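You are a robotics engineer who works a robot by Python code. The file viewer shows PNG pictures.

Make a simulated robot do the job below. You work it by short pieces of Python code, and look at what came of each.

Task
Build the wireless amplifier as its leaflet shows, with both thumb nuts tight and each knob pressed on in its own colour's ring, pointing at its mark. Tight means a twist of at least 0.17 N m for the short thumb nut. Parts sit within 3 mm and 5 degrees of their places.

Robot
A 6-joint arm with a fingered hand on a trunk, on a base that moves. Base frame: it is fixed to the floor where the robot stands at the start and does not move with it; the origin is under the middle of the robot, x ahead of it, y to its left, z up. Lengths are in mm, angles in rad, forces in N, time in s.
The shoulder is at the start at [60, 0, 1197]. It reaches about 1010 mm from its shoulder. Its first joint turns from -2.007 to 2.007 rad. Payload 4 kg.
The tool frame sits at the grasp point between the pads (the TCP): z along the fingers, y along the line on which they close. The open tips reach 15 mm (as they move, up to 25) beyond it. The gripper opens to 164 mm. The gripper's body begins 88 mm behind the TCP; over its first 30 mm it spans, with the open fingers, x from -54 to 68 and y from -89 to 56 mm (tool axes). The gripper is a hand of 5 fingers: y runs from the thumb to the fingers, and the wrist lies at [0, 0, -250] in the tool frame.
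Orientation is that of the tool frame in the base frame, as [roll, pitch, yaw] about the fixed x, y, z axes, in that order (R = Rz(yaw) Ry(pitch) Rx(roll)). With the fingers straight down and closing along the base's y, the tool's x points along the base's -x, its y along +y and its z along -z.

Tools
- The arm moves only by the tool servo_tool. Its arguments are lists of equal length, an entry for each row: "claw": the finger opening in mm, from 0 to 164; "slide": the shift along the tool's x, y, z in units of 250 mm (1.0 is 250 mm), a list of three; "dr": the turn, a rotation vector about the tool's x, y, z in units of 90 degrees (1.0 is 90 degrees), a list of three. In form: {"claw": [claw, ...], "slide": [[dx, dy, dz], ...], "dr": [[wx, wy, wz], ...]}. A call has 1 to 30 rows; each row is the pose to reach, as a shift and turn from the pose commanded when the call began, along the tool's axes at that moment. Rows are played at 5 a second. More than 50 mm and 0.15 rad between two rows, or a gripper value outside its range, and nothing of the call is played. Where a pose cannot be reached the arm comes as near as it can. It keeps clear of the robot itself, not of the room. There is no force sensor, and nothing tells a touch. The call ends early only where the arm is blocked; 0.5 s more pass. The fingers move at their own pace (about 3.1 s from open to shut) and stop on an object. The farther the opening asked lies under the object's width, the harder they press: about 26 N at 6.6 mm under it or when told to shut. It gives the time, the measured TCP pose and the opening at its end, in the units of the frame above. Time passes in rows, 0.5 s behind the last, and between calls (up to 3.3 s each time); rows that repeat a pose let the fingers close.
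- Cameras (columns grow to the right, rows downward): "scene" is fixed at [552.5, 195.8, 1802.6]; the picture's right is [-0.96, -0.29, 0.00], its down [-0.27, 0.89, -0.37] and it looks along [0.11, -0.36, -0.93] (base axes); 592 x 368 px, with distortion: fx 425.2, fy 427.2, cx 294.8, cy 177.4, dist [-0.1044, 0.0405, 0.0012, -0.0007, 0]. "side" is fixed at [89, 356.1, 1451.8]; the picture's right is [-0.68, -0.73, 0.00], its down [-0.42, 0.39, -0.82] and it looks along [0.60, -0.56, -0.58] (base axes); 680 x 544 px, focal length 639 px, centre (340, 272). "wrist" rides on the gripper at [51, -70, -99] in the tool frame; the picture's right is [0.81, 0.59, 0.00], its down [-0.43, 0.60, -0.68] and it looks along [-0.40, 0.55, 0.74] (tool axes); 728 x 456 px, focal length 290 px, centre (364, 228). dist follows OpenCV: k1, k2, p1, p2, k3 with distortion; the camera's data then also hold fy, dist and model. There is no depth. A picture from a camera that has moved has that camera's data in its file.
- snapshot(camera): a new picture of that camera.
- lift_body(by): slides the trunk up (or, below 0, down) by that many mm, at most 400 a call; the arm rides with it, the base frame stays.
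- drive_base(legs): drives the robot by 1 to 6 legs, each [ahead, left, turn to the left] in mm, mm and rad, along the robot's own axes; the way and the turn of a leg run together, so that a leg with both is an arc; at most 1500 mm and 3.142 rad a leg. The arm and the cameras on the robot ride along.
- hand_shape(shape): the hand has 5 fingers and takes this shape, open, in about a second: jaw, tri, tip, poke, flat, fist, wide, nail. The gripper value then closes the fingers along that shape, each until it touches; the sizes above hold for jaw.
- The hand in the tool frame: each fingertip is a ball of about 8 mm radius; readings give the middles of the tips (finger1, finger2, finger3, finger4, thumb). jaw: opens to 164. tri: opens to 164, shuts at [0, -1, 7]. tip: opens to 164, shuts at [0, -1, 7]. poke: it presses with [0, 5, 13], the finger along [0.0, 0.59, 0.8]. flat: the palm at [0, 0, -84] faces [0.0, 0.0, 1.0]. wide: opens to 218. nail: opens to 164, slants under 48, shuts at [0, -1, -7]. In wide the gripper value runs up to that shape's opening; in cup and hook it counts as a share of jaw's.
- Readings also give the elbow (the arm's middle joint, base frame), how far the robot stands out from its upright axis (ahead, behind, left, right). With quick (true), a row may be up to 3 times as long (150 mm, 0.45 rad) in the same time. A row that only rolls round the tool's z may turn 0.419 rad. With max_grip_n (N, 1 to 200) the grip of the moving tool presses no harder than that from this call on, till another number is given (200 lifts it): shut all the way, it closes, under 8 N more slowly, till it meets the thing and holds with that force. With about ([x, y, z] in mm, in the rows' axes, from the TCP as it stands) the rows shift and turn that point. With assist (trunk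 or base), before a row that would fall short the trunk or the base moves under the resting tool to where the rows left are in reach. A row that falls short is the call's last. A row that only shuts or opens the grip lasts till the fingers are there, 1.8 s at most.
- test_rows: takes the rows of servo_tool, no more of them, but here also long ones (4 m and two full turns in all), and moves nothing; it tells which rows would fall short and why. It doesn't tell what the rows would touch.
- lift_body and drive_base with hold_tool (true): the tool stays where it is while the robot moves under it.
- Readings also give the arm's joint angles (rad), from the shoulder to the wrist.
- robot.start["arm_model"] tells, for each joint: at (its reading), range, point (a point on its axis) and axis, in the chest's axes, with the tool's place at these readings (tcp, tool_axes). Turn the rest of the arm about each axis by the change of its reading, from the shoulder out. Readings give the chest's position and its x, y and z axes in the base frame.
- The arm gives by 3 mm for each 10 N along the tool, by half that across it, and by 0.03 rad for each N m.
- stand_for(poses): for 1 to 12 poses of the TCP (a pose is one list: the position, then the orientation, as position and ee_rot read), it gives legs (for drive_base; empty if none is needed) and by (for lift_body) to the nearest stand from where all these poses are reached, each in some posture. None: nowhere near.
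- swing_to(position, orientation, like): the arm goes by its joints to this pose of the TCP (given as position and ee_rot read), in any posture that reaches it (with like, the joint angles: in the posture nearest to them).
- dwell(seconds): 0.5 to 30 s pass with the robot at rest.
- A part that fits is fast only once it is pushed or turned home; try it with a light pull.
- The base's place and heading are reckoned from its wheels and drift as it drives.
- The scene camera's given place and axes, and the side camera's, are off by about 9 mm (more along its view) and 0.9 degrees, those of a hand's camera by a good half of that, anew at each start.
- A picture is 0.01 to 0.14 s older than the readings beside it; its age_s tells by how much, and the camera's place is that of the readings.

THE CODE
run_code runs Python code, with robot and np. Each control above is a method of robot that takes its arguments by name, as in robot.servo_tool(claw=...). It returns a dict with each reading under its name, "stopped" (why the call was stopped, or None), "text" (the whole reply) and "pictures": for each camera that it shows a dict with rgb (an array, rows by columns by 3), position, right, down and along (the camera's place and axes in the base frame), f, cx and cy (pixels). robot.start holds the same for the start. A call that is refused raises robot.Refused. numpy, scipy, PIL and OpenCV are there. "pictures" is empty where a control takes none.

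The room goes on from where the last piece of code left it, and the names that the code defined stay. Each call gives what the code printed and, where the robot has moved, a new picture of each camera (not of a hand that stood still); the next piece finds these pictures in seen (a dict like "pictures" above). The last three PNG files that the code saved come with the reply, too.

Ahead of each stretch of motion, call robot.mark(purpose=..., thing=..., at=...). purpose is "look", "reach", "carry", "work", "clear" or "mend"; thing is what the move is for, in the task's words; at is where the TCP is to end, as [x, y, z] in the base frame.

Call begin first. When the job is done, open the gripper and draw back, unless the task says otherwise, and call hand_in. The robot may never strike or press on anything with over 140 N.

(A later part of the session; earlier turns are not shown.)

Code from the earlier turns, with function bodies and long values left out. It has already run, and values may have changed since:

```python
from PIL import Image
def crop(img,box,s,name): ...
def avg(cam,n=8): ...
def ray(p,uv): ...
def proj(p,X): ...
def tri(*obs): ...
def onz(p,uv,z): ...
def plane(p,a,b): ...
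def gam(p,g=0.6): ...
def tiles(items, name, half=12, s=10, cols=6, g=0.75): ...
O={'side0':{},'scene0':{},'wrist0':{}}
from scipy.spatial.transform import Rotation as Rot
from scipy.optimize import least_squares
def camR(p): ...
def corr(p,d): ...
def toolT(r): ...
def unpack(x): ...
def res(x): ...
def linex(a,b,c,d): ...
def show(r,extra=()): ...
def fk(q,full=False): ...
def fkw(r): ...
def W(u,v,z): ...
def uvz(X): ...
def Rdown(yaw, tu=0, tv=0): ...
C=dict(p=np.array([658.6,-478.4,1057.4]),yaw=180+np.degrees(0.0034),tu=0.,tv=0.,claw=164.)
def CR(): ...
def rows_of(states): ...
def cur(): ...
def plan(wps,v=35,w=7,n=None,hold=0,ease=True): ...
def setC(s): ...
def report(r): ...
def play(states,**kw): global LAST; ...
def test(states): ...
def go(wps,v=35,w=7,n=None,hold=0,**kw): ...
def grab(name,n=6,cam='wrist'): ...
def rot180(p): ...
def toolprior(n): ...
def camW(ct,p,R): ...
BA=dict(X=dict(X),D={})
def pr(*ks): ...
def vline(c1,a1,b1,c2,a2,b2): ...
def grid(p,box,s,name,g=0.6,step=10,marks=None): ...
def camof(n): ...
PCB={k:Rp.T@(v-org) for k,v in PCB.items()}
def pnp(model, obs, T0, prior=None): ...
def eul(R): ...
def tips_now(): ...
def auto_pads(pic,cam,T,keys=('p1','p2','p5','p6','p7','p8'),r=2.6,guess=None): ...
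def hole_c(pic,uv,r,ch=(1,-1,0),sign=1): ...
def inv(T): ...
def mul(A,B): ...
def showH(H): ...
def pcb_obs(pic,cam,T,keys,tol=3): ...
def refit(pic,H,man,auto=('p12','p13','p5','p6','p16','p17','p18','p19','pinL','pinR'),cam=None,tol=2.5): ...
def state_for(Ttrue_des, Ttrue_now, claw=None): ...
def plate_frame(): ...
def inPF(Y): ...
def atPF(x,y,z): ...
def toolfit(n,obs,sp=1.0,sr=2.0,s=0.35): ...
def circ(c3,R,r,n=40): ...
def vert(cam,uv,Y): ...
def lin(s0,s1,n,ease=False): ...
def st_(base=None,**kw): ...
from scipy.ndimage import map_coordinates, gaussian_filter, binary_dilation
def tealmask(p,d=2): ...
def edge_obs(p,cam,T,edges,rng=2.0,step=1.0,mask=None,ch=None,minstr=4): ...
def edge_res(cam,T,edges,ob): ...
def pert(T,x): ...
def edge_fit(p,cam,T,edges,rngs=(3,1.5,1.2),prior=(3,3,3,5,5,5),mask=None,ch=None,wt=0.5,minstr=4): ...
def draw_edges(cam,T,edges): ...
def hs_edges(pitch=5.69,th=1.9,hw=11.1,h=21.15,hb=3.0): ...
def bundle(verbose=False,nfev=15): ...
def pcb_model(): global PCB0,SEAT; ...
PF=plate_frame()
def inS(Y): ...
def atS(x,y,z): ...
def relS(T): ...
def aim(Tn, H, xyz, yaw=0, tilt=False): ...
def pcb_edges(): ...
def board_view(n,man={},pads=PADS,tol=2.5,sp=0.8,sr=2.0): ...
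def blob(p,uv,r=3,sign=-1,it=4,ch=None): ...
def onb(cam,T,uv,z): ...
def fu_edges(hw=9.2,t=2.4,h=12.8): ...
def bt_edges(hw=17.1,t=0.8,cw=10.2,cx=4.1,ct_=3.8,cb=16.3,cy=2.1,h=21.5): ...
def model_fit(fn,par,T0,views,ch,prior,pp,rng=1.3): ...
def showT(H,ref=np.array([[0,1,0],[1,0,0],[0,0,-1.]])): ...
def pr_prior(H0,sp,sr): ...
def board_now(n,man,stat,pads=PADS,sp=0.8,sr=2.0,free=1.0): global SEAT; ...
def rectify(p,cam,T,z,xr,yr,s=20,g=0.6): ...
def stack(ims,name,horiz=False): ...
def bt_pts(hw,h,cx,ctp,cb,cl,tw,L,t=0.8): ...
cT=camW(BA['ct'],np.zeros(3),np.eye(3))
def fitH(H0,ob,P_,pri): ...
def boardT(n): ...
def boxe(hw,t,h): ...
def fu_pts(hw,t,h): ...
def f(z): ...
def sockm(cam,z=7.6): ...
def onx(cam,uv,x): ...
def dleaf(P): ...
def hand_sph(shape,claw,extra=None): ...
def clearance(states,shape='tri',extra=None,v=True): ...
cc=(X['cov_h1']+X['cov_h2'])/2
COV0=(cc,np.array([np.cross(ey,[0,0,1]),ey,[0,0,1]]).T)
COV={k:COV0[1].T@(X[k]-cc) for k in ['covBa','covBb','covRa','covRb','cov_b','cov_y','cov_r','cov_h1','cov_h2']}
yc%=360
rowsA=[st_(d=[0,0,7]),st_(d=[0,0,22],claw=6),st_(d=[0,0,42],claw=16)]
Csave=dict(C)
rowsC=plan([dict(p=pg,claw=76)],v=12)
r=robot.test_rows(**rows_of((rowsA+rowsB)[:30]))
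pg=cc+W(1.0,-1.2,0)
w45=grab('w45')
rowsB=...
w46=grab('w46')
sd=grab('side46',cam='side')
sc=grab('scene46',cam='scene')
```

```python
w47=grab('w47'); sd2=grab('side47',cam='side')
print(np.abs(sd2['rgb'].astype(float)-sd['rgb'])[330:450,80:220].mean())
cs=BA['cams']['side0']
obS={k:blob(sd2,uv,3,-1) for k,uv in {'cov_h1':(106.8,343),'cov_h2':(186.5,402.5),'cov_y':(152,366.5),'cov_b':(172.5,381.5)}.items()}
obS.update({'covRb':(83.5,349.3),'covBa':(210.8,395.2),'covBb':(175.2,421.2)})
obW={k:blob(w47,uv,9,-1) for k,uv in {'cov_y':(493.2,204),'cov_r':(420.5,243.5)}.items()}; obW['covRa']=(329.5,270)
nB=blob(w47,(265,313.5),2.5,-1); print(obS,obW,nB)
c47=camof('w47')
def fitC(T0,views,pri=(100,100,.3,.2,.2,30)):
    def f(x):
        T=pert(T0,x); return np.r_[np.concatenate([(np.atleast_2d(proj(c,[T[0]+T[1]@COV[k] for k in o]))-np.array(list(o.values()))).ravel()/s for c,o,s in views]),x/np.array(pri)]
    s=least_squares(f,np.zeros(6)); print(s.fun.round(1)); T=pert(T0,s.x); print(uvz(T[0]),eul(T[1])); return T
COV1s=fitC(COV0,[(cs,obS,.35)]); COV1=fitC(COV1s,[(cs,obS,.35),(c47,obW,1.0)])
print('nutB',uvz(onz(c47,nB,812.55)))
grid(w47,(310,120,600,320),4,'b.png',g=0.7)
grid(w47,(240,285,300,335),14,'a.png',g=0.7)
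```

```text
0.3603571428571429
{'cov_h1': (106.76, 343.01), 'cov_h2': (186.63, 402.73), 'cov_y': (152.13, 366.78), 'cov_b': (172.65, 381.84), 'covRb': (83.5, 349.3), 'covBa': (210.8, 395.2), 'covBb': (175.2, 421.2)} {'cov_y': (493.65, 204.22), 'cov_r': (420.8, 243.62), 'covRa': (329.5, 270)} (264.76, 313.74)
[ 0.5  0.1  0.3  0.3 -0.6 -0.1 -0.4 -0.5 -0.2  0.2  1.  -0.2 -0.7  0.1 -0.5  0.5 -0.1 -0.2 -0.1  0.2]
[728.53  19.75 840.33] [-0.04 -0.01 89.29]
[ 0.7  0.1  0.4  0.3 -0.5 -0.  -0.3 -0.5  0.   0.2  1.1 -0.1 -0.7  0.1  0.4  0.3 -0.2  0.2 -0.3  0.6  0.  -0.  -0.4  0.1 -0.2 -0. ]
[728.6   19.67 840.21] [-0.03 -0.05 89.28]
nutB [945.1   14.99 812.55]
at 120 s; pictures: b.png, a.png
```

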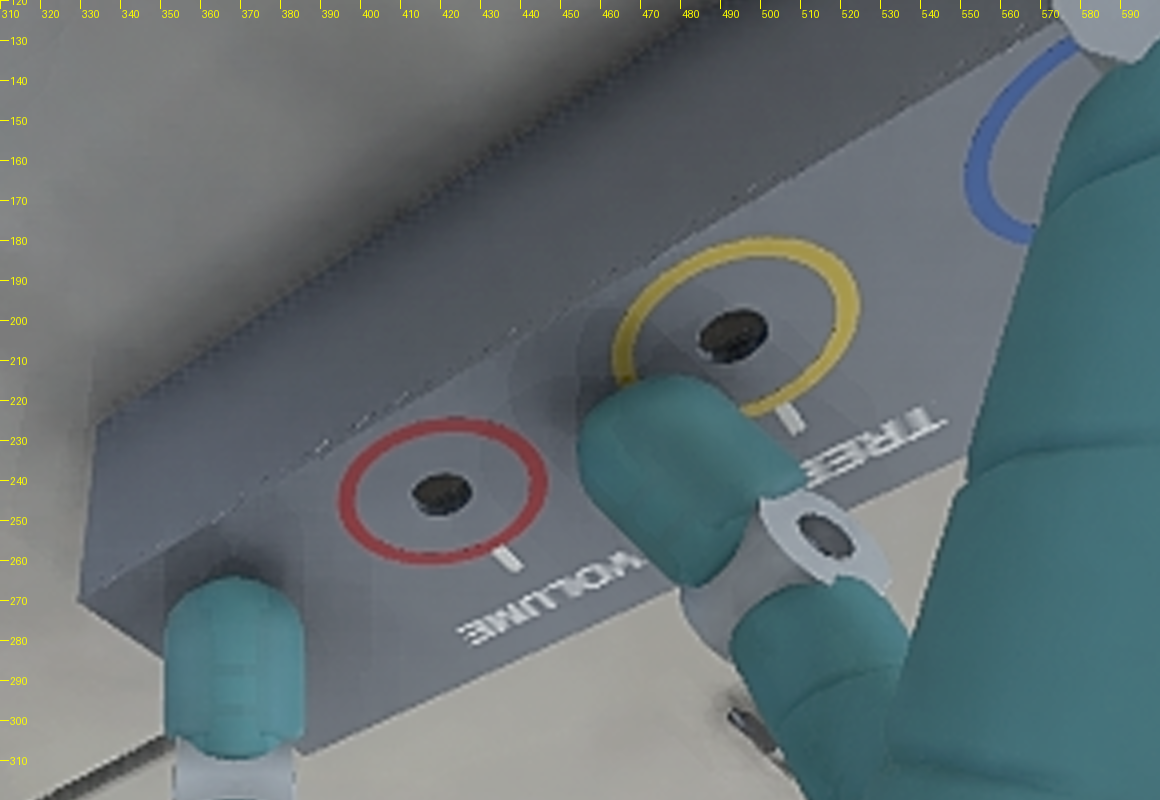

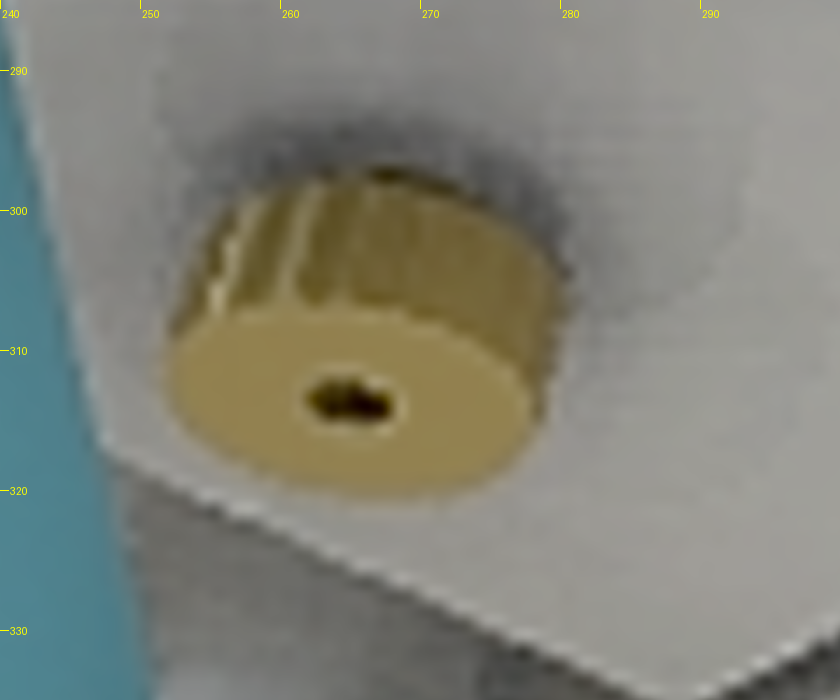

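```python
yc=98+eul(COV1[1])[2]
pg=COV1[0]+W(0.9,-0.7,0); pg[2]=840.3-14+7+0.8
robot.mark(purpose='reach',thing='cover',at=pg.tolist())
rows=plan([dict(p=C['p']+W(-8,12,9)),dict(p=pg+W(3,-5,36),yaw=yc),dict(p=pg+[0,0,26])],v=28)
Csave=dict(C); setC(rows[-1]); rows2=plan([dict(p=pg,claw=88)],v=14); C.update(Csave)
print(clearance(rows+rows2))
play(rows)
w48=grab('w48'); sd=grab('side48',n=2,cam='side')
chk=np.array([blob(sd,obS[k],3,-1) for k in('cov_h2',)])-np.array([obS['cov_h2']]); print(chk)
if np.abs(chk).max()<1:
    play(rows2+[st_(rows2[-1],claw=70),st_(rows2[-1],claw=45),st_(rows2[-1],claw=45)],max_grip_n=16)
    w49=grab('w49')
    Image.fromarray(gam(w49,0.7)).resize((1456,912),Image.BICUBIC).save('b.png')
Image.fromarray(gam(w48,0.7)).resize((1456,912),Image.BICUBIC).save('a.png')
```

```text
(767,-35,867|182|21) (757,-20,870|183|29) (739,3,870|186|47) (731,15,869|187|66) (729,18,860|187|74) (729,18,855|187|76) (729,18,847|187|76) (729,18,838|187|76) (729,18,834|187|77)
21.59727543402574
t121.1 stop=None cmd uvz [729.5   18.97 860.1 ] yaw 187.3 read-cmd [-1.04  1.65 -1.5 ] [-0.   5.   0.5] fk-cmd [-2.12  1.83 -1.15] [-1.3  4.6 -0.8] w 90.5
   q [-0.667, 0.819, 0.0, 1.836, 0.007, 0.489, -1.033] chest [261.6, -193.3, 1236.3] tips [[110.3, -35.7, -10.0], [30.2, 43.8, 6.7], [-30.9, 42.9, 6.9], [-112.0, -35.8, -11.3], [0.1, -54.0, 6.8]]
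[[3.8 1.7]]
at 121 s; pictures: scene, wrist, side, a.png
```

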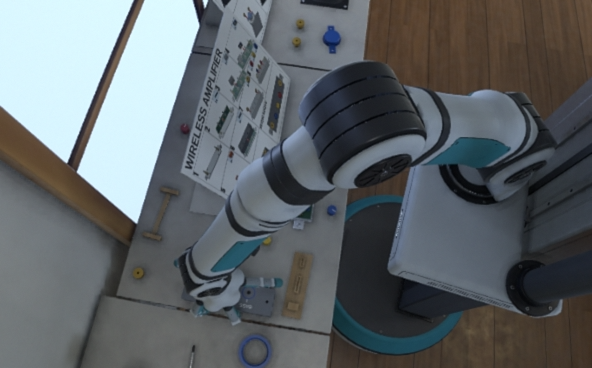

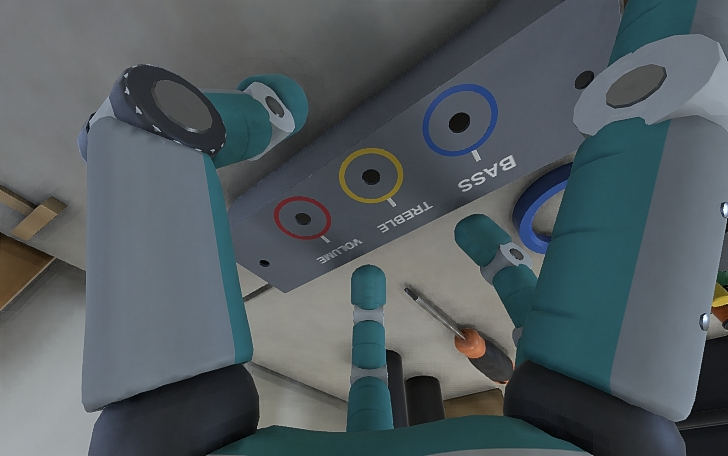

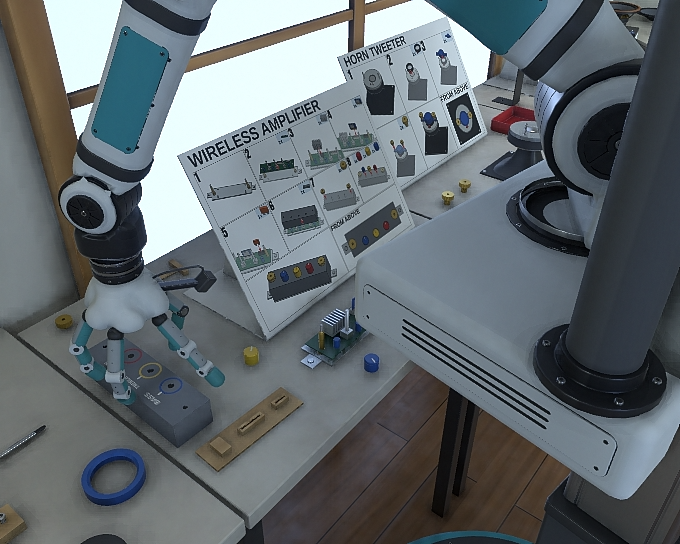

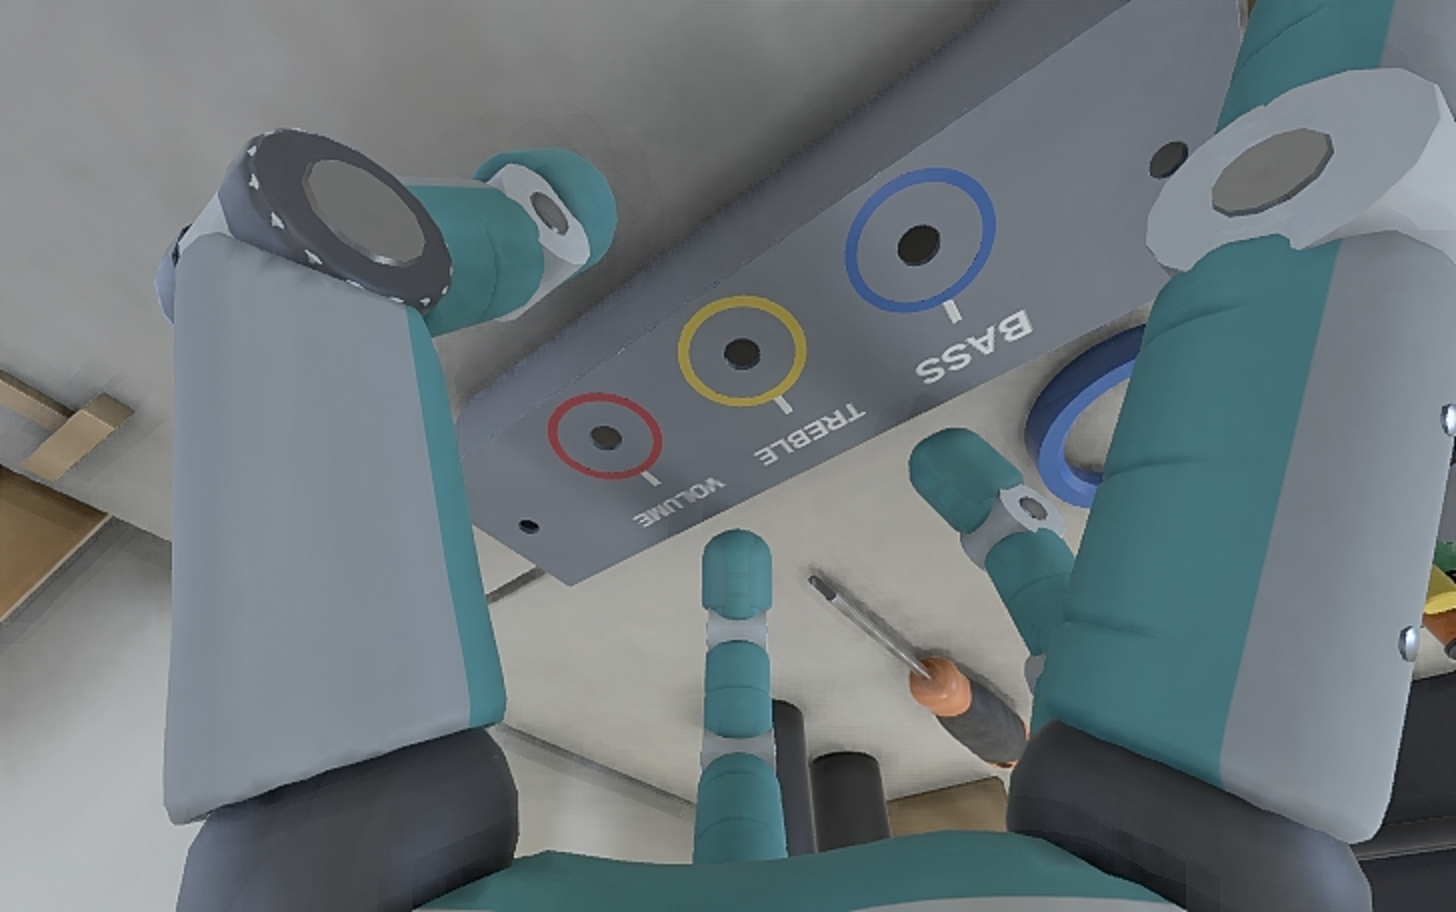

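```python
w48b=grab('w48b'); print(np.abs(w48b['rgb'].astype(float)-w48['rgb'])[80:280,230:560].mean())
obW={k:blob(w48b,uv,r,-1) for k,(uv,r) in {'cov_y':((371,177),11),'cov_r':((303,219),9),'cov_b':((459.5,122.5),13),'cov_h1':((264.3,263.3),6)}.items()}; print(obW)
c48=camof('w48b')
COV2=fitC(COV1,[(c48,obW,0.4)],pri=(100,100,1,.5,.5,30))
sd=grab('side48',cam='side'); cs_=BA['cams']['side0']
obS={k:blob(sd,proj(cs_,COV2[0]+COV2[1]@COV[k]),3,-1) for k in('cov_h2','cov_b','cov_y')}
COV2s=fitC(COV2,[(cs_,obS,.35)])
HC=mul(inv(toolprior('w48b')),COV2); showT(HC)
# hole sizes
for k in obW:
    Y=COV2[0]+COV2[1]@COV[k]; ang=np.radians(np.arange(0,360,15)); rr=np.arange(1.5,6,0.05); R_=[]
    for a in ang:
        uv=proj(c48,Y+np.outer(rr,[np.cos(a),np.sin(a),0]))-0.5; g=map_coordinates(w48b['rgb'].astype(float).mean(2),[uv[:,1],uv[:,0]],order=1); R_.append(rr[np.argmax(np.gradient(gaussian_filter(g,3)))])
    print(k,np.median(R_)*2)
```

```text
2.4394949494949496
{'cov_y': (371.29, 176.77), 'cov_r': (303.24, 218.8), 'cov_b': (459.44, 122.54), 'cov_h1': (264.45, 263.11)}
[ 1.2  1.  -0.6 -0.2 -0.6 -0.6 -0.1 -0.3 -0.1  0.1  0.1  0.2 -0.1  0. ]
[722.97  25.78 840.32] [ 0.06 -0.09 89.31]
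[-0.1  0.1  0.4  0.2 -0.3 -0.3  0.   0.  -0.   0.1 -0.  -0. ]
[723.72  25.76 840.31] [ 0.08 -0.09 88.89]
in tool [ 5.67  5.45 19.01] [-0.2  -0.1   0.02]
cov_y 8.650000000000006
cov_r 8.250000000000004
cov_b 8.550000000000004
cov_h1 5.950000000000003
at 121 s; pictures: none, as the robot has not moved
```

```python
T48=toolprior('w48b'); err=T48[0]-C['p']
pg=COV2[0]-err; pg[2]=840.3-14+7-err[2]
robot.mark(purpose='reach',thing='cover',at=pg.tolist())
pm=pg.copy(); pm[2]=C['p'][2]
rows=[st_(p=(C['p']+pm)/2+[0,0,0]),st_(p=pm+[0,0,-2]),st_(p=pm+[0,0,-9]),st_(p=pm+[0,0,-18]),st_(p=pg+[0,0,2],claw=88),st_(p=pg,claw=80)]
play(rows)
w49=grab('w49')
obW={k:blob(w49,proj(camof('w49'),COV2[0]+COV2[1]@COV[k]),r,-1) for k,r in {'cov_y':14,'cov_r':11,'cov_b':17}.items()}
HC=mul(inv(toolprior('w49')),fitC(COV2,[(camof('w49'),obW,0.4)],pri=(100,100,1,.5,.5,30))); showT(HC)
if abs(HC[0][0])<3 and abs(HC[0][1])<3:
    play([st_(claw=68),st_(claw=45),st_(claw=45)],max_grip_n=16)
    w50=grab('w50'); Image.fromarray(gam(w50,0.7)).resize((1456,912),Image.BICUBIC).save('a.png')
```

```text
t122.8 stop=None cmd uvz [723.81  24.49 834.1 ] yaw 187.3 read-cmd [-0.97  1.46  0.4 ] [-0.   5.   0.5] fk-cmd [-2.34  1.8  -0.39] [-1.   5.   0.2] w 82.4
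   q [-0.682, 0.876, 0.0, 1.819, 0.009, 0.449, -1.021] chest [261.5, -193.3, 1236.3] tips [[110.7, -35.1, -8.8], [28.9, 39.4, 5.9], [-29.0, 40.1, 6.4], [-109.9, -35.8, -8.2], [0.0, -48.8, 7.1]]
[ 1.1  1.  -0.6 -0.5 -0.5 -0.5 -0.   0.   0.2  0.4  0.   0. ]
[722.83  26.25 840.49] [ 0.24 -0.07 89.34]
in tool [ 0.04  0.17 -6.8 ] [-0.05 -0.03  0.07]
t124.3 stop=None cmd uvz [723.81  24.49 834.1 ] yaw 187.3 read-cmd [-0.46  0.79 -0.2 ] [ 0.1  4.  -1.5] fk-cmd [-1.71  1.58  0.8 ] [ 0.3  4.3 -3.7] w 66.2
   q [-0.681, 0.874, 0.0, 1.819, 0.01, 0.45, -1.019] chest [261.4, -193.6, 1236.3] tips [[106.0, -36.1, -5.3], [23.4, 33.6, 4.9], [-22.9, 33.7, 6.5], [-102.1, -36.4, -3.3], [0.0, -35.8, 5.3]]
at 124 s; pictures: scene, wrist, side, a.png
```

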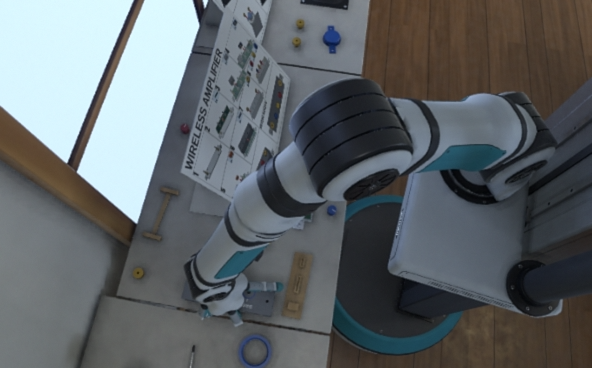

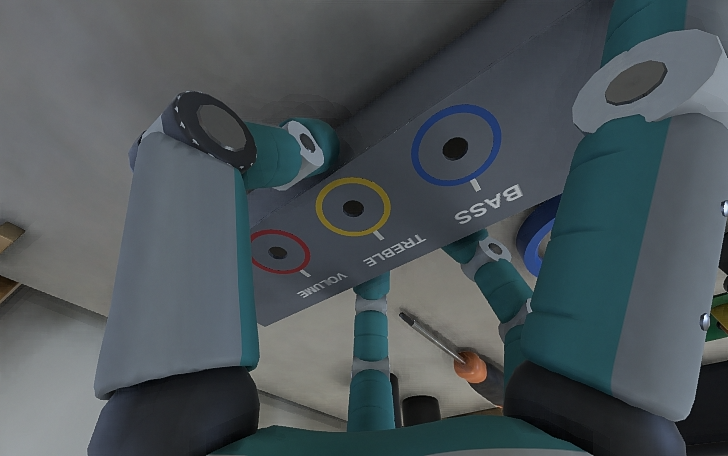

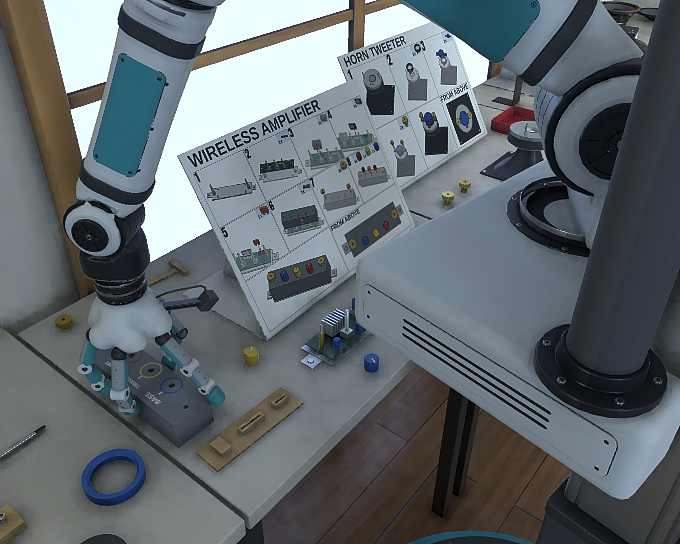

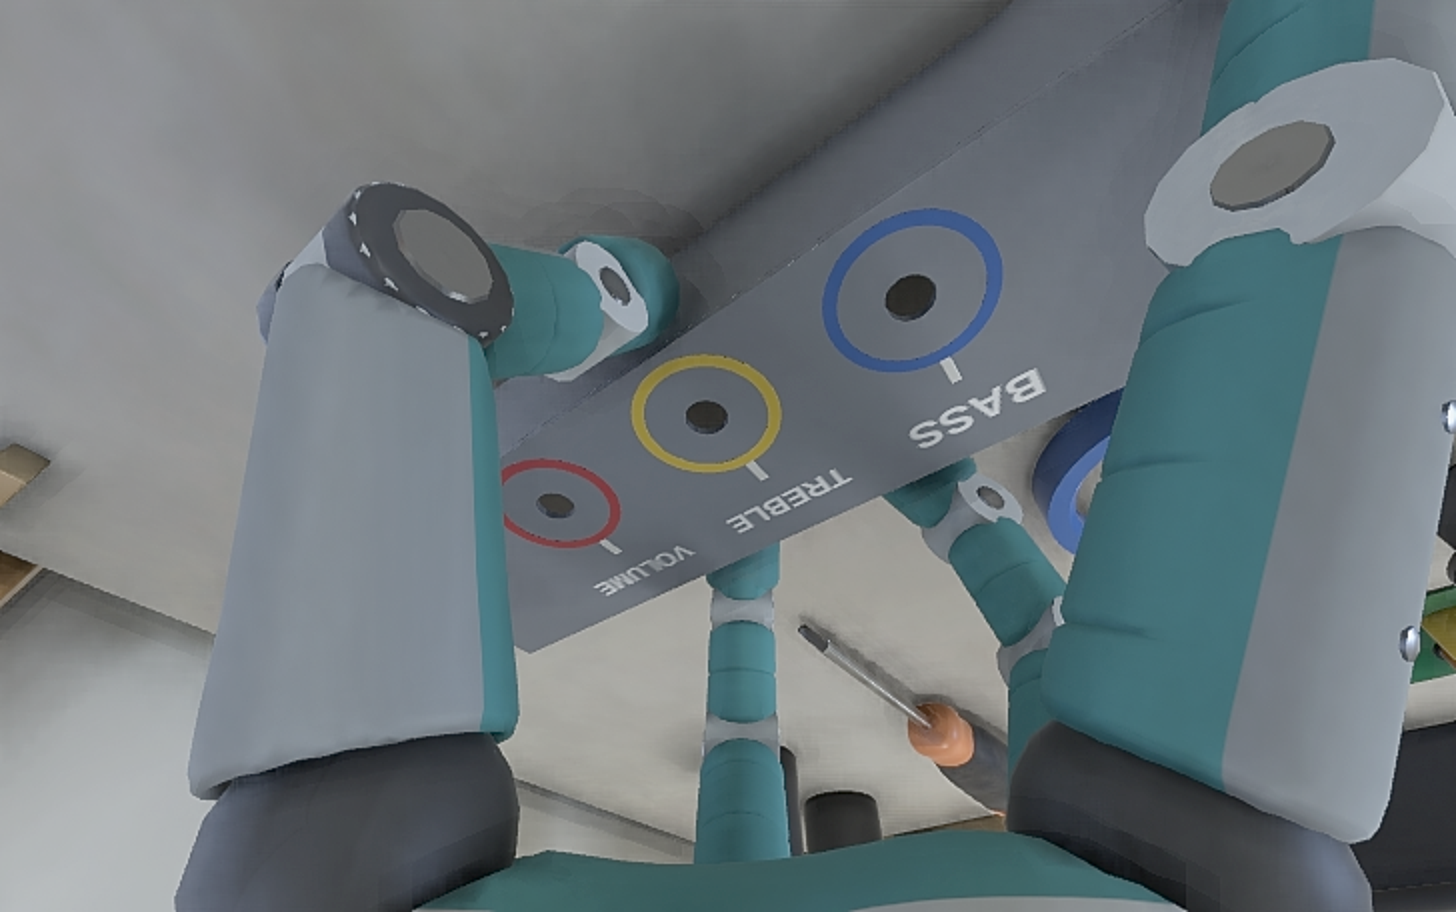

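```python
covS=[[x,y,z,4] for x in(-100,-50,0,50,100) for y in(-28,28) for z in(-5,32)]
print(uvz(PF[0]),eul(PF[1]))
ph=atPF(0,0,0)+W(0.8,-1.2,0); ph[2]=903
rows=[st_(d=[0,0,3]),st_(d=[0,0,10]),st_(d=[0,0,22])]
Csave=dict(C); setC(rows[-1])
rows+=plan([dict(p=W(708,20,885),yaw=182),dict(p=W(655,-5,906),yaw=156),dict(p=W(615,-70,912),yaw=126),dict(p=W(601,-170,913),yaw=104),dict(p=ph+[0,0,7],yaw=98.7),dict(p=ph)],v=32,w=7)
C.update(Csave); m=clearance(rows,extra=covS); print(len(rows),m)
if m>15:
    robot.mark(purpose='carry',thing='cover',at=ph.tolist())
    play(rows)
    w51=grab('w51'); Image.fromarray(gam(w51,0.7)).resize((1456,912),Image.BICUBIC).save('a.png')
```

```text
[ 599.13 -281.33  809.61] [0.  0.  0.7]
(723,24,837|187|94) (723,24,844|187|94) (723,24,856|187|95) (718,23,866|185|95) (709,20,883|182|97) (695,15,892|176|102) (680,10,898|170|85) (667,3,903|163|63) (655,-4,905|156|45) (645,-14,907|149|35) (634,-26,909|143|34) (624,-40,910|136|41) (617,-57,911|130|28) (613,-77,912|123|24) (609,-105,912|115|34) (605,-138,912|108|49) (601,-169,912|104|62) (598,-205,912|101|71) (598,-244,912|100|76) (599,-274,911|98|76) (599,-282,910|98|75) (599,-282,903|98|71)
22 24.536135414328413
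t129.2 stop=None cmd uvz [ 599.93 -282.53  903.  ] yaw 98.7 read-cmd [-0.17  2.43 -0.9 ] [-1.4  2.4  3.4] fk-cmd [0.47 1.98 0.42] [-3.3  1.9  2.1] w 65.2
   q [0.002, 0.44, 0.0, 2.48, -0.01, 0.223, -0.143] chest [262.6, -194.0, 1236.5] tips [[106.0, -37.6, -5.7], [23.1, 32.8, 6.0], [-22.9, 33.7, 6.5], [-98.0, -35.9, -0.5], [-0.4, -35.7, 5.1]]
at 129 s; pictures: scene, wrist, side, a.png
```

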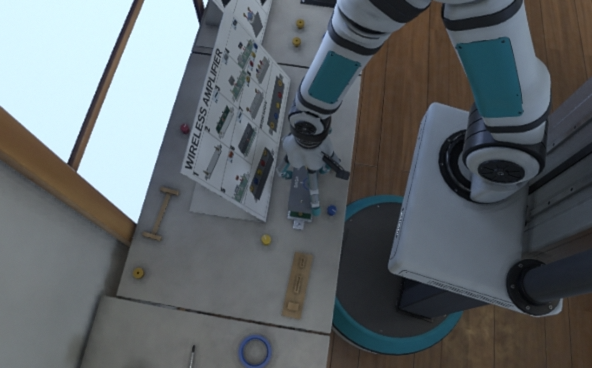

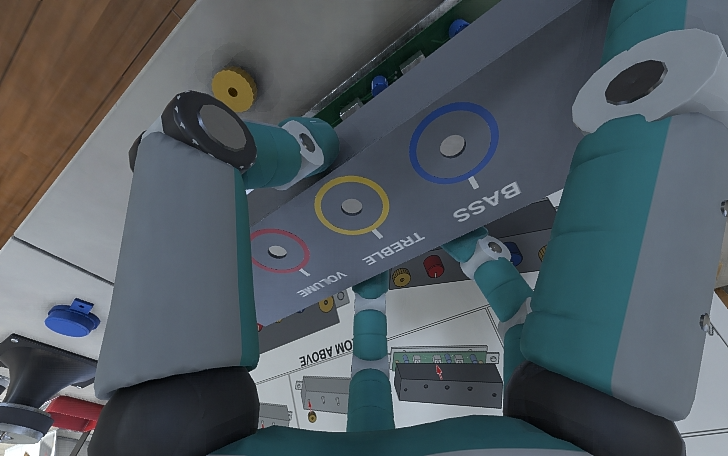

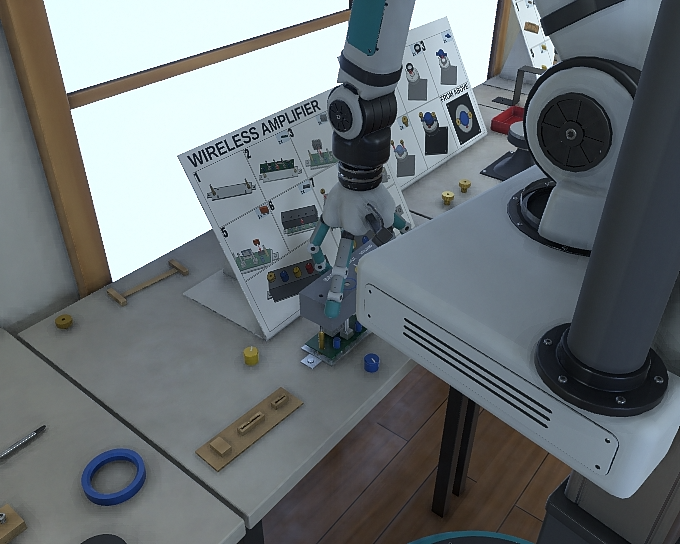

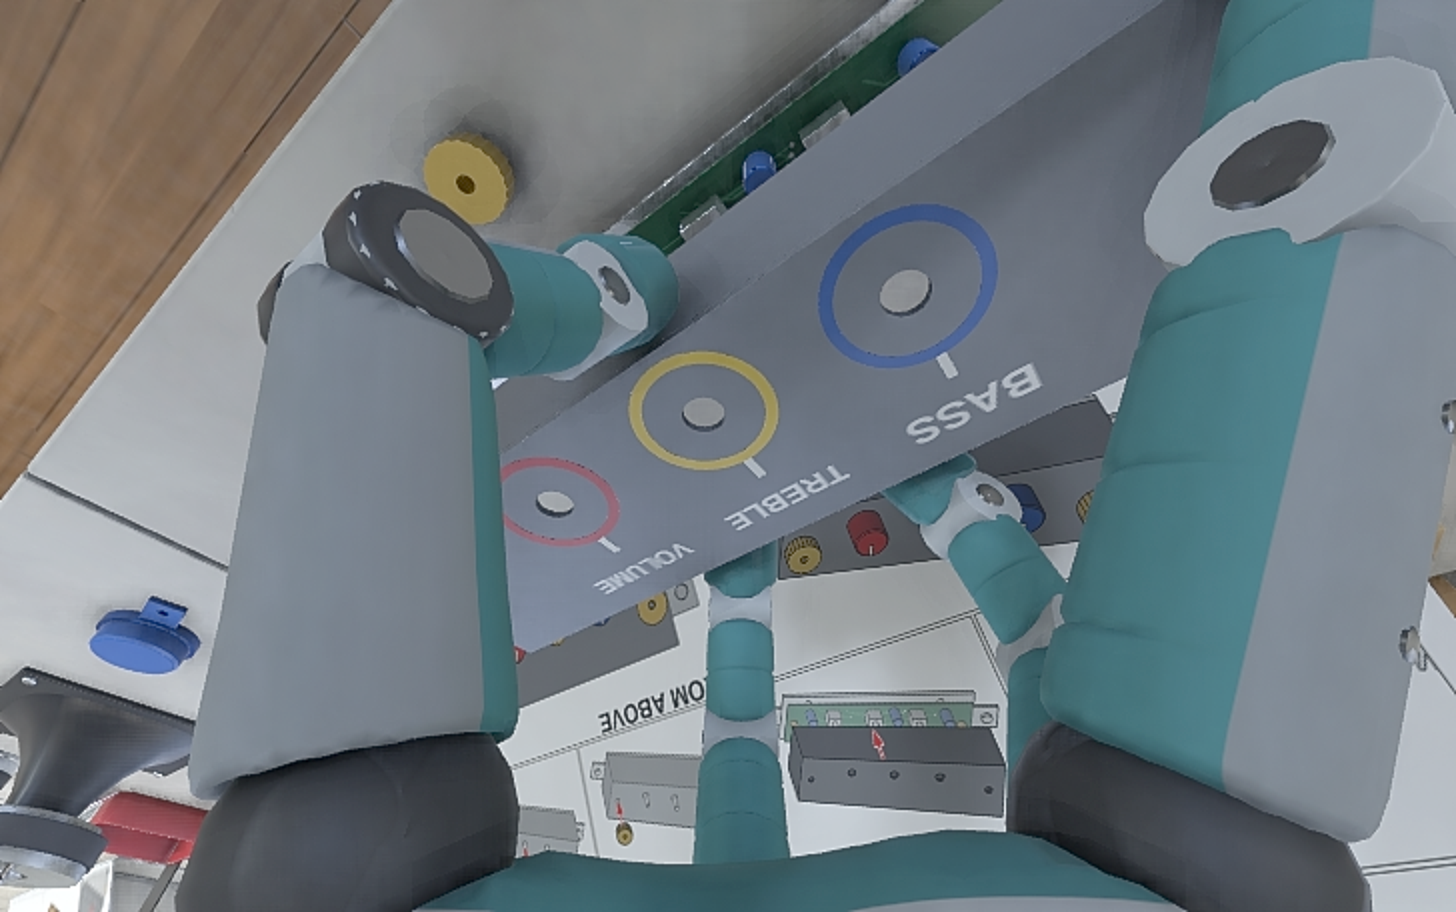

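```python
def ring_obs(p,cam,T,ctr,r0,chn,mask):
    out=[]; img=p['rgb'].astype(float)@np.array(chn)
    for a in np.radians(np.arange(0,360,8)):
        rr=np.arange(r0-3.5,r0+3.5,0.05); P=T[0]+(ctr+np.outer(rr,[np.cos(a),np.sin(a),0]))@T[1].T; uv=proj(cam,P)
        if uv.min()<2 or uv[:,0].max()>726 or uv[:,1].max()>454 or mask[uv[:,1].astype(int),uv[:,0].astype(int)].any(): continue
        g=map_coordinates(img,[uv[:,1]-0.5,uv[:,0]-0.5],order=1); b=np.median(np.r_[g[:12],g[-12:]])
        if abs(g[:12].mean()-g[-12:].mean())>0.25*(g.max()-b) or g.max()-b<8: continue
        w=np.clip(g-b-0.3*(g.max()-b),0,None); out.append((w@uv)/w.sum())
    return np.array(out)
RCH={'cov_b':(-1,0,1),'cov_y':(.5,.5,-1),'cov_r':(1,-.7,-.3)}
def ring_fit(p,cam,T0,pri=(3,3,2,2,2,3),r0=14.6,free_r=True,mask=None,cen=None):
    m=tealmask(p,2) if mask is None else mask; x=np.zeros(7); cen=cen or COV
    for it in range(3):
        T=pert(T0,x[:6]); ob={k:ring_obs(p,cam,T,cen[k],r0+x[6],RCH[k],m) for k in RCH}; ob={k:v for k,v in ob.items() if len(v)>5}
        def f(x):
            T=pert(T0,x[:6]); r=[]
            for k,uv in ob.items():
                D=np.array([cam['along']+(a-cam['cx'])/cam['f']*cam['right']+(b-cam['cy'])/cam['f']*cam['down'] for a,b in uv])@T[1]; o=T[1].T@(cam['position']-T[0])
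                P=o+D*(-o[2]/D[:,2])[:,None]; r.append((np.linalg.norm(P[:,:2]-cen[k][:2],axis=1)-r0-x[6])/0.08)
            return np.r_[np.concatenate(r),x[:6]/np.array(pri),x[6]/(1 if free_r else 1e-3)]
        s=least_squares(f,x,loss='soft_l1'); x=s.x
    print({k:len(v) for k,v in ob.items()},'rms mm',np.sqrt(np.mean(s.fun[:-7]**2))*.08,'r',r0+x[6],'+-',np.sqrt(np.diag(np.linalg.inv(s.jac.T@s.jac))).round(2)); return pert(T0,x[:6]),r0+x[6]
for k,y in (('cov_b',44.05),('cov_y',0),('cov_r',-44.05)): COV[k]=np.array([-11.9,y,0])
H48,r48=ring_fit(w48b,cT,mul(inv(toolprior('w48b')),COV2)); showT(H48)
H49,r49=ring_fit(w49,cT,HC); showT(H49)
H50,_=ring_fit(w50,cT,H49); showT(H50)
H51,_=ring_fit(w51,cT,H50); showT(H51)
c51=camof('w51')
mk=[proj(c51,BA['X'][k]) for k in ['nutA','lfA','lfB','lfS','lfT','lfD']]+[proj(c51,atS(*PCB[k])) for k in ['pot1b','cap2','cap1']]; print(np.round(mk,1))
grid(w51,(280,260,520,420),5,'a.png',g=0.7,marks=mk)
grid(w51,(200,0,500,140),4,'b.png',g=0.6,marks=mk)
```

```text
{'cov_b': 45, 'cov_y': 45, 'cov_r': 45} rms mm 0.024401138329145724 r 13.728606115501506 +- [0.02 0.03 0.05 0.05 0.12 0.03 0.01]
in tool [ 5.53  5.41 18.51] [-0.22 -0.07  0.03]
{'cov_b': 45, 'cov_y': 45, 'cov_r': 40} rms mm 0.020066010495898543 r 13.73735523408548 +- [0.02 0.03 0.04 0.04 0.1  0.03 0.01]
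in tool [-0.12  0.15 -7.29] [-0.24 -0.03  0.02]
{'cov_b': 45, 'cov_y': 45, 'cov_r': 32} rms mm 0.02042078445834007 r 13.736881353007211 +- [0.02 0.03 0.05 0.04 0.11 0.03 0.01]
in tool [ 0.13 -0.03 -6.58] [-0.29  0.    0.27]
{'cov_b': 45, 'cov_y': 44, 'cov_r': 32} rms mm 0.021454877863534286 r 13.737449781691051 +- [0.02 0.03 0.05 0.04 0.11 0.03 0.01]
in tool [-0.11 -0.49 -5.87] [-0.49  0.15  0.61]
[[233.3  92.4]
 [326.2 302.5]
 [402.1 279.5]
 [376.4 253.8]
 [341.1 296.3]
 [240.6 341. ]
 [422.3  54.5]
 [379.5  93.5]
 [463.7  35.4]]
at 129 s; pictures: a.png, b.png
```

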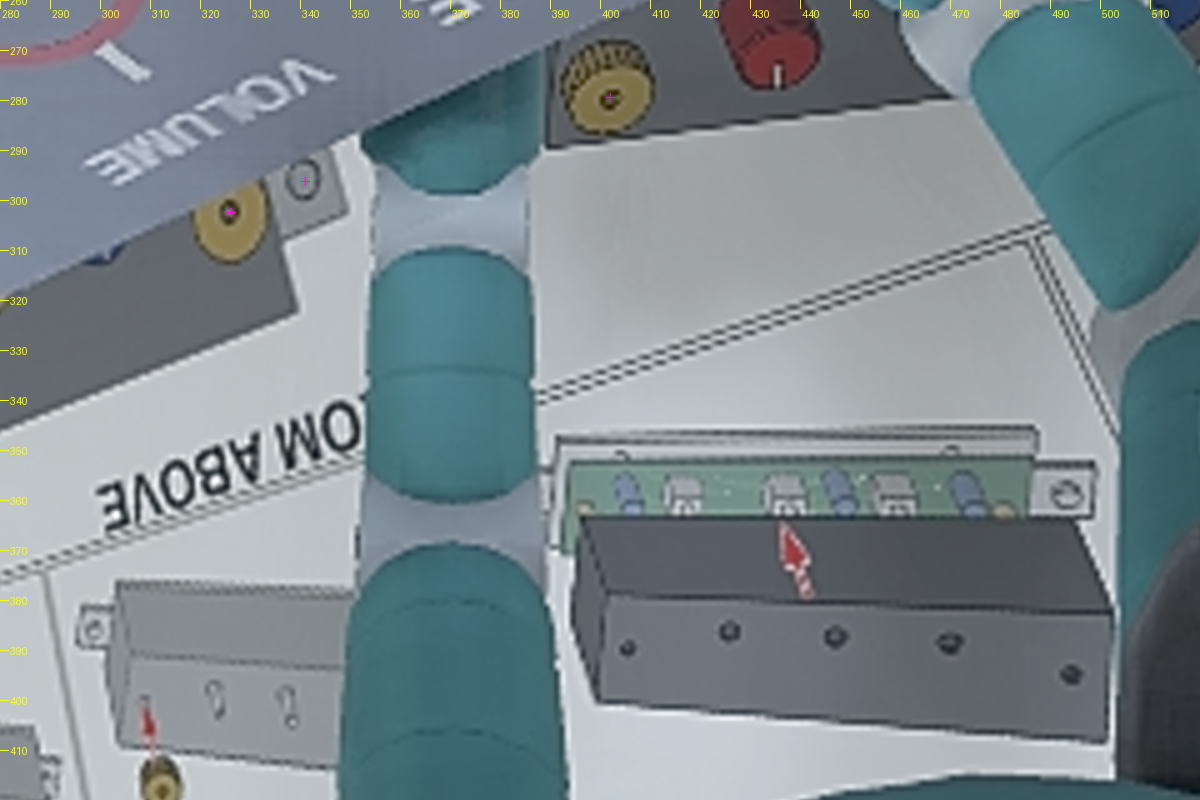

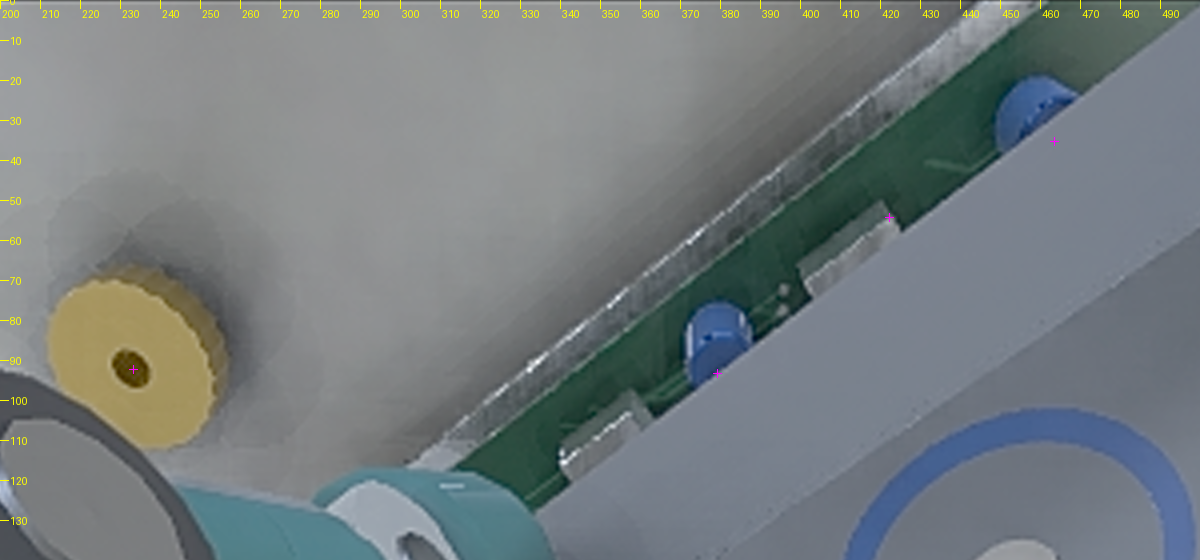

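```python
stat={'nutA':blob(w51,(232.8,92.3),6,-1),'lfA':blob(w51,(326,302.2),2.5,-1),'lfB':blob(w51,(402,279.5),2.5,-1)}; print(stat)
Tn51=board_now('w51',{'pot1b':(422.5,54.3)},stat,free=0.7)
def relP(T): return inPF(T[0]),Rot.from_matrix(PF[1].T@T[1]).as_euler('xyz',degrees=True)
Tc=mul(Tn51,H51); print('cover in plate',relP(Tc)); 
for k in ('postN','postF'): print(k,inPF(BA['X'][k]))
for k in ('shaft1','shaft2','shaft3'): print(k,inPF(atS(*PCB[k])))
sd=grab('side51',cam='side'); cs_=BA['cams']['side0']
mk=[proj(cs_,Tc[0]+Tc[1]@np.array(a)) for a in [(-29,101.4,0),(29,101.4,0),(-29,101.4,-41),(29,101.4,-41),(0,88.3,0)]]+[proj(cs_,BA['X']['postN'])]
grid(sd,(285,260,385,375),9,'a.png',g=0.7,marks=mk)
```

```text
{'nutA': (232.81, 92.29), 'lfA': (326.0, 302.43), 'lfB': (402.04, 279.94)}
{'p12': (-0.5, 0.2), 'p13': (-0.3, 0.3), 'pot1b': (1.5, -0.8), 'nutA': (0.3, -0.0), 'lfA': (0.1, 0.6), 'lfB': (-0.2, -0.8)}
true-cmd [ 0.26  1.51 -0.56] [-2.8  2.5  2.4] board in plate [-1.04 -0.14  0.91] -0.1470161270529371
cover in plate (array([ 0.58,  0.2 , 98.71]), array([-0.63,  0.32,  0.75]))
postN [ 0.04 87.95 44.22]
postF [ -0.05 -88.52  44.04]
shaft1 [-12.65  43.79  50.14]
shaft2 [-12.68  -0.59  49.97]
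shaft3 [-12.47 -44.8   50.15]
at 129 s; pictures: a.png
```

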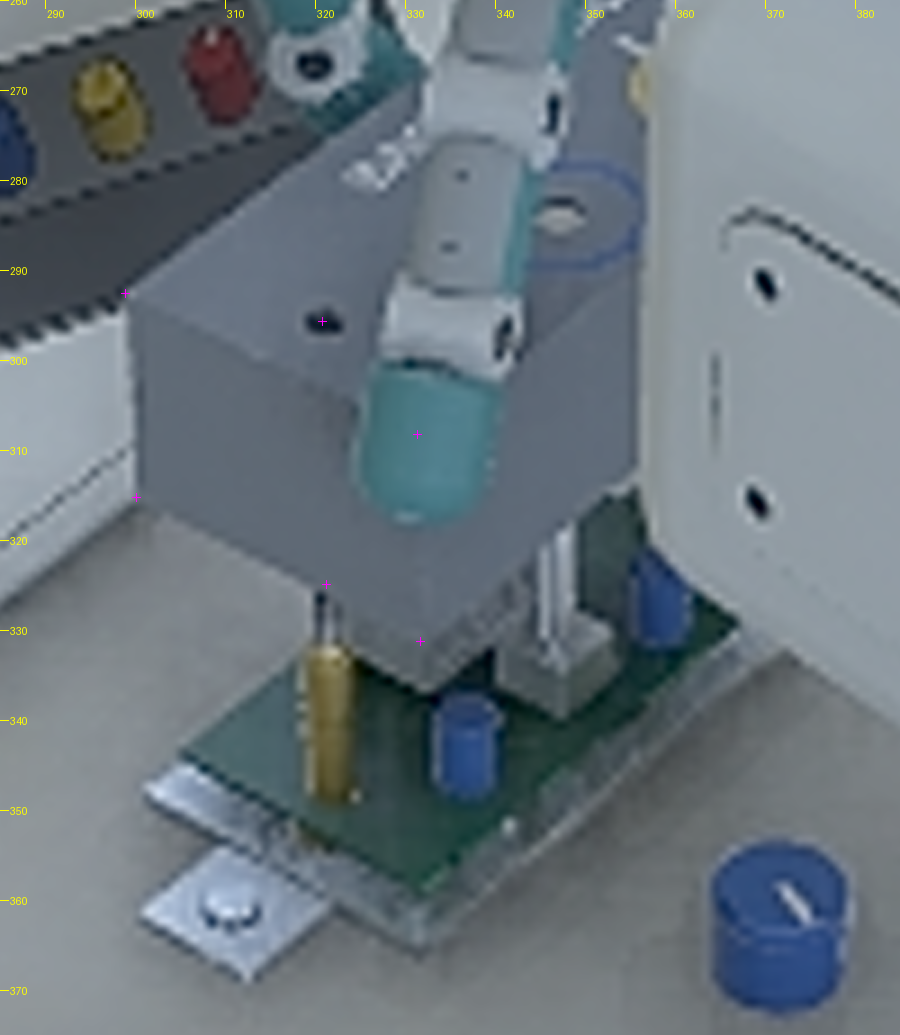

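```python
Td=mul((atPF(-0.3,-0.25,864.5-PF[0][2]),PF[1]),inv(H51)); tg=state_for(Td,Tn51); print(uvz(tg['p']),tg)
robot.mark(purpose='carry',thing='cover',at=tg['p'].tolist())
pm=tg['p'].copy(); pm[2]=C['p'][2]-10
go([dict(p=pm,yaw=tg['yaw'],tu=tg['tu'],tv=tg['tv']),dict(p=tg['p'])],v=11)
w52=grab('w52'); Image.fromarray(gam(w52,0.7)).resize((1456,912),Image.BICUBIC).save('a.png')
H52,_=ring_fit(w52,cT,H51); showT(H52)
c52=camof('w52'); stat={k:blob(w52,proj(c52,BA['X'][k]),r,-1) for k,r in (('nutA',7),('lfA',2.5),('lfB',2.5))}; print(stat,[proj(c52,BA['X'][k]) for k in stat])
```

```text
[ 599.08 -282.93  859.19] {'p': array([ 632.63, -196.8 ,  859.19]), 'yaw': np.float64(97.95201442562798), 'tu': np.float64(0.31253298596747375), 'tv': np.float64(0.6304567191630505)}
t130.7 stop=None cmd uvz [ 599.08 -282.93  859.19] yaw 98.0 read-cmd [-1.65  1.44 -0.59] [-2.2  1.6  5.4] fk-cmd [-0.19  1.92  0.3 ] [-0.1 -0.1  3.1] w 65.2
   q [0.016, 0.592, 0.0, 2.447, 0.129, 0.099, -0.283] chest [262.8, -194.0, 1236.5] tips [[106.0, -37.6, -5.7], [23.1, 32.8, 6.0], [-22.9, 33.7, 6.5], [-98.0, -35.9, -0.5], [-0.4, -35.7, 5.1]]
{'cov_b': 45, 'cov_y': 44, 'cov_r': 33} rms mm 0.0202676425650854 r 13.738798724979388 +- [0.02 0.03 0.05 0.04 0.11 0.03 0.01]
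in tool [-0.12 -0.5  -5.83] [-0.52  0.17  0.63]
{'nutA': (198.99, 124.08), 'lfA': (324.78, 348.64), 'lfB': (411.72, 329.03)} [array([205.38, 125.69]), array([324.58, 348.34]), array([410.96, 327.88])]
at 131 s; pictures: scene, wrist, side, a.png
```

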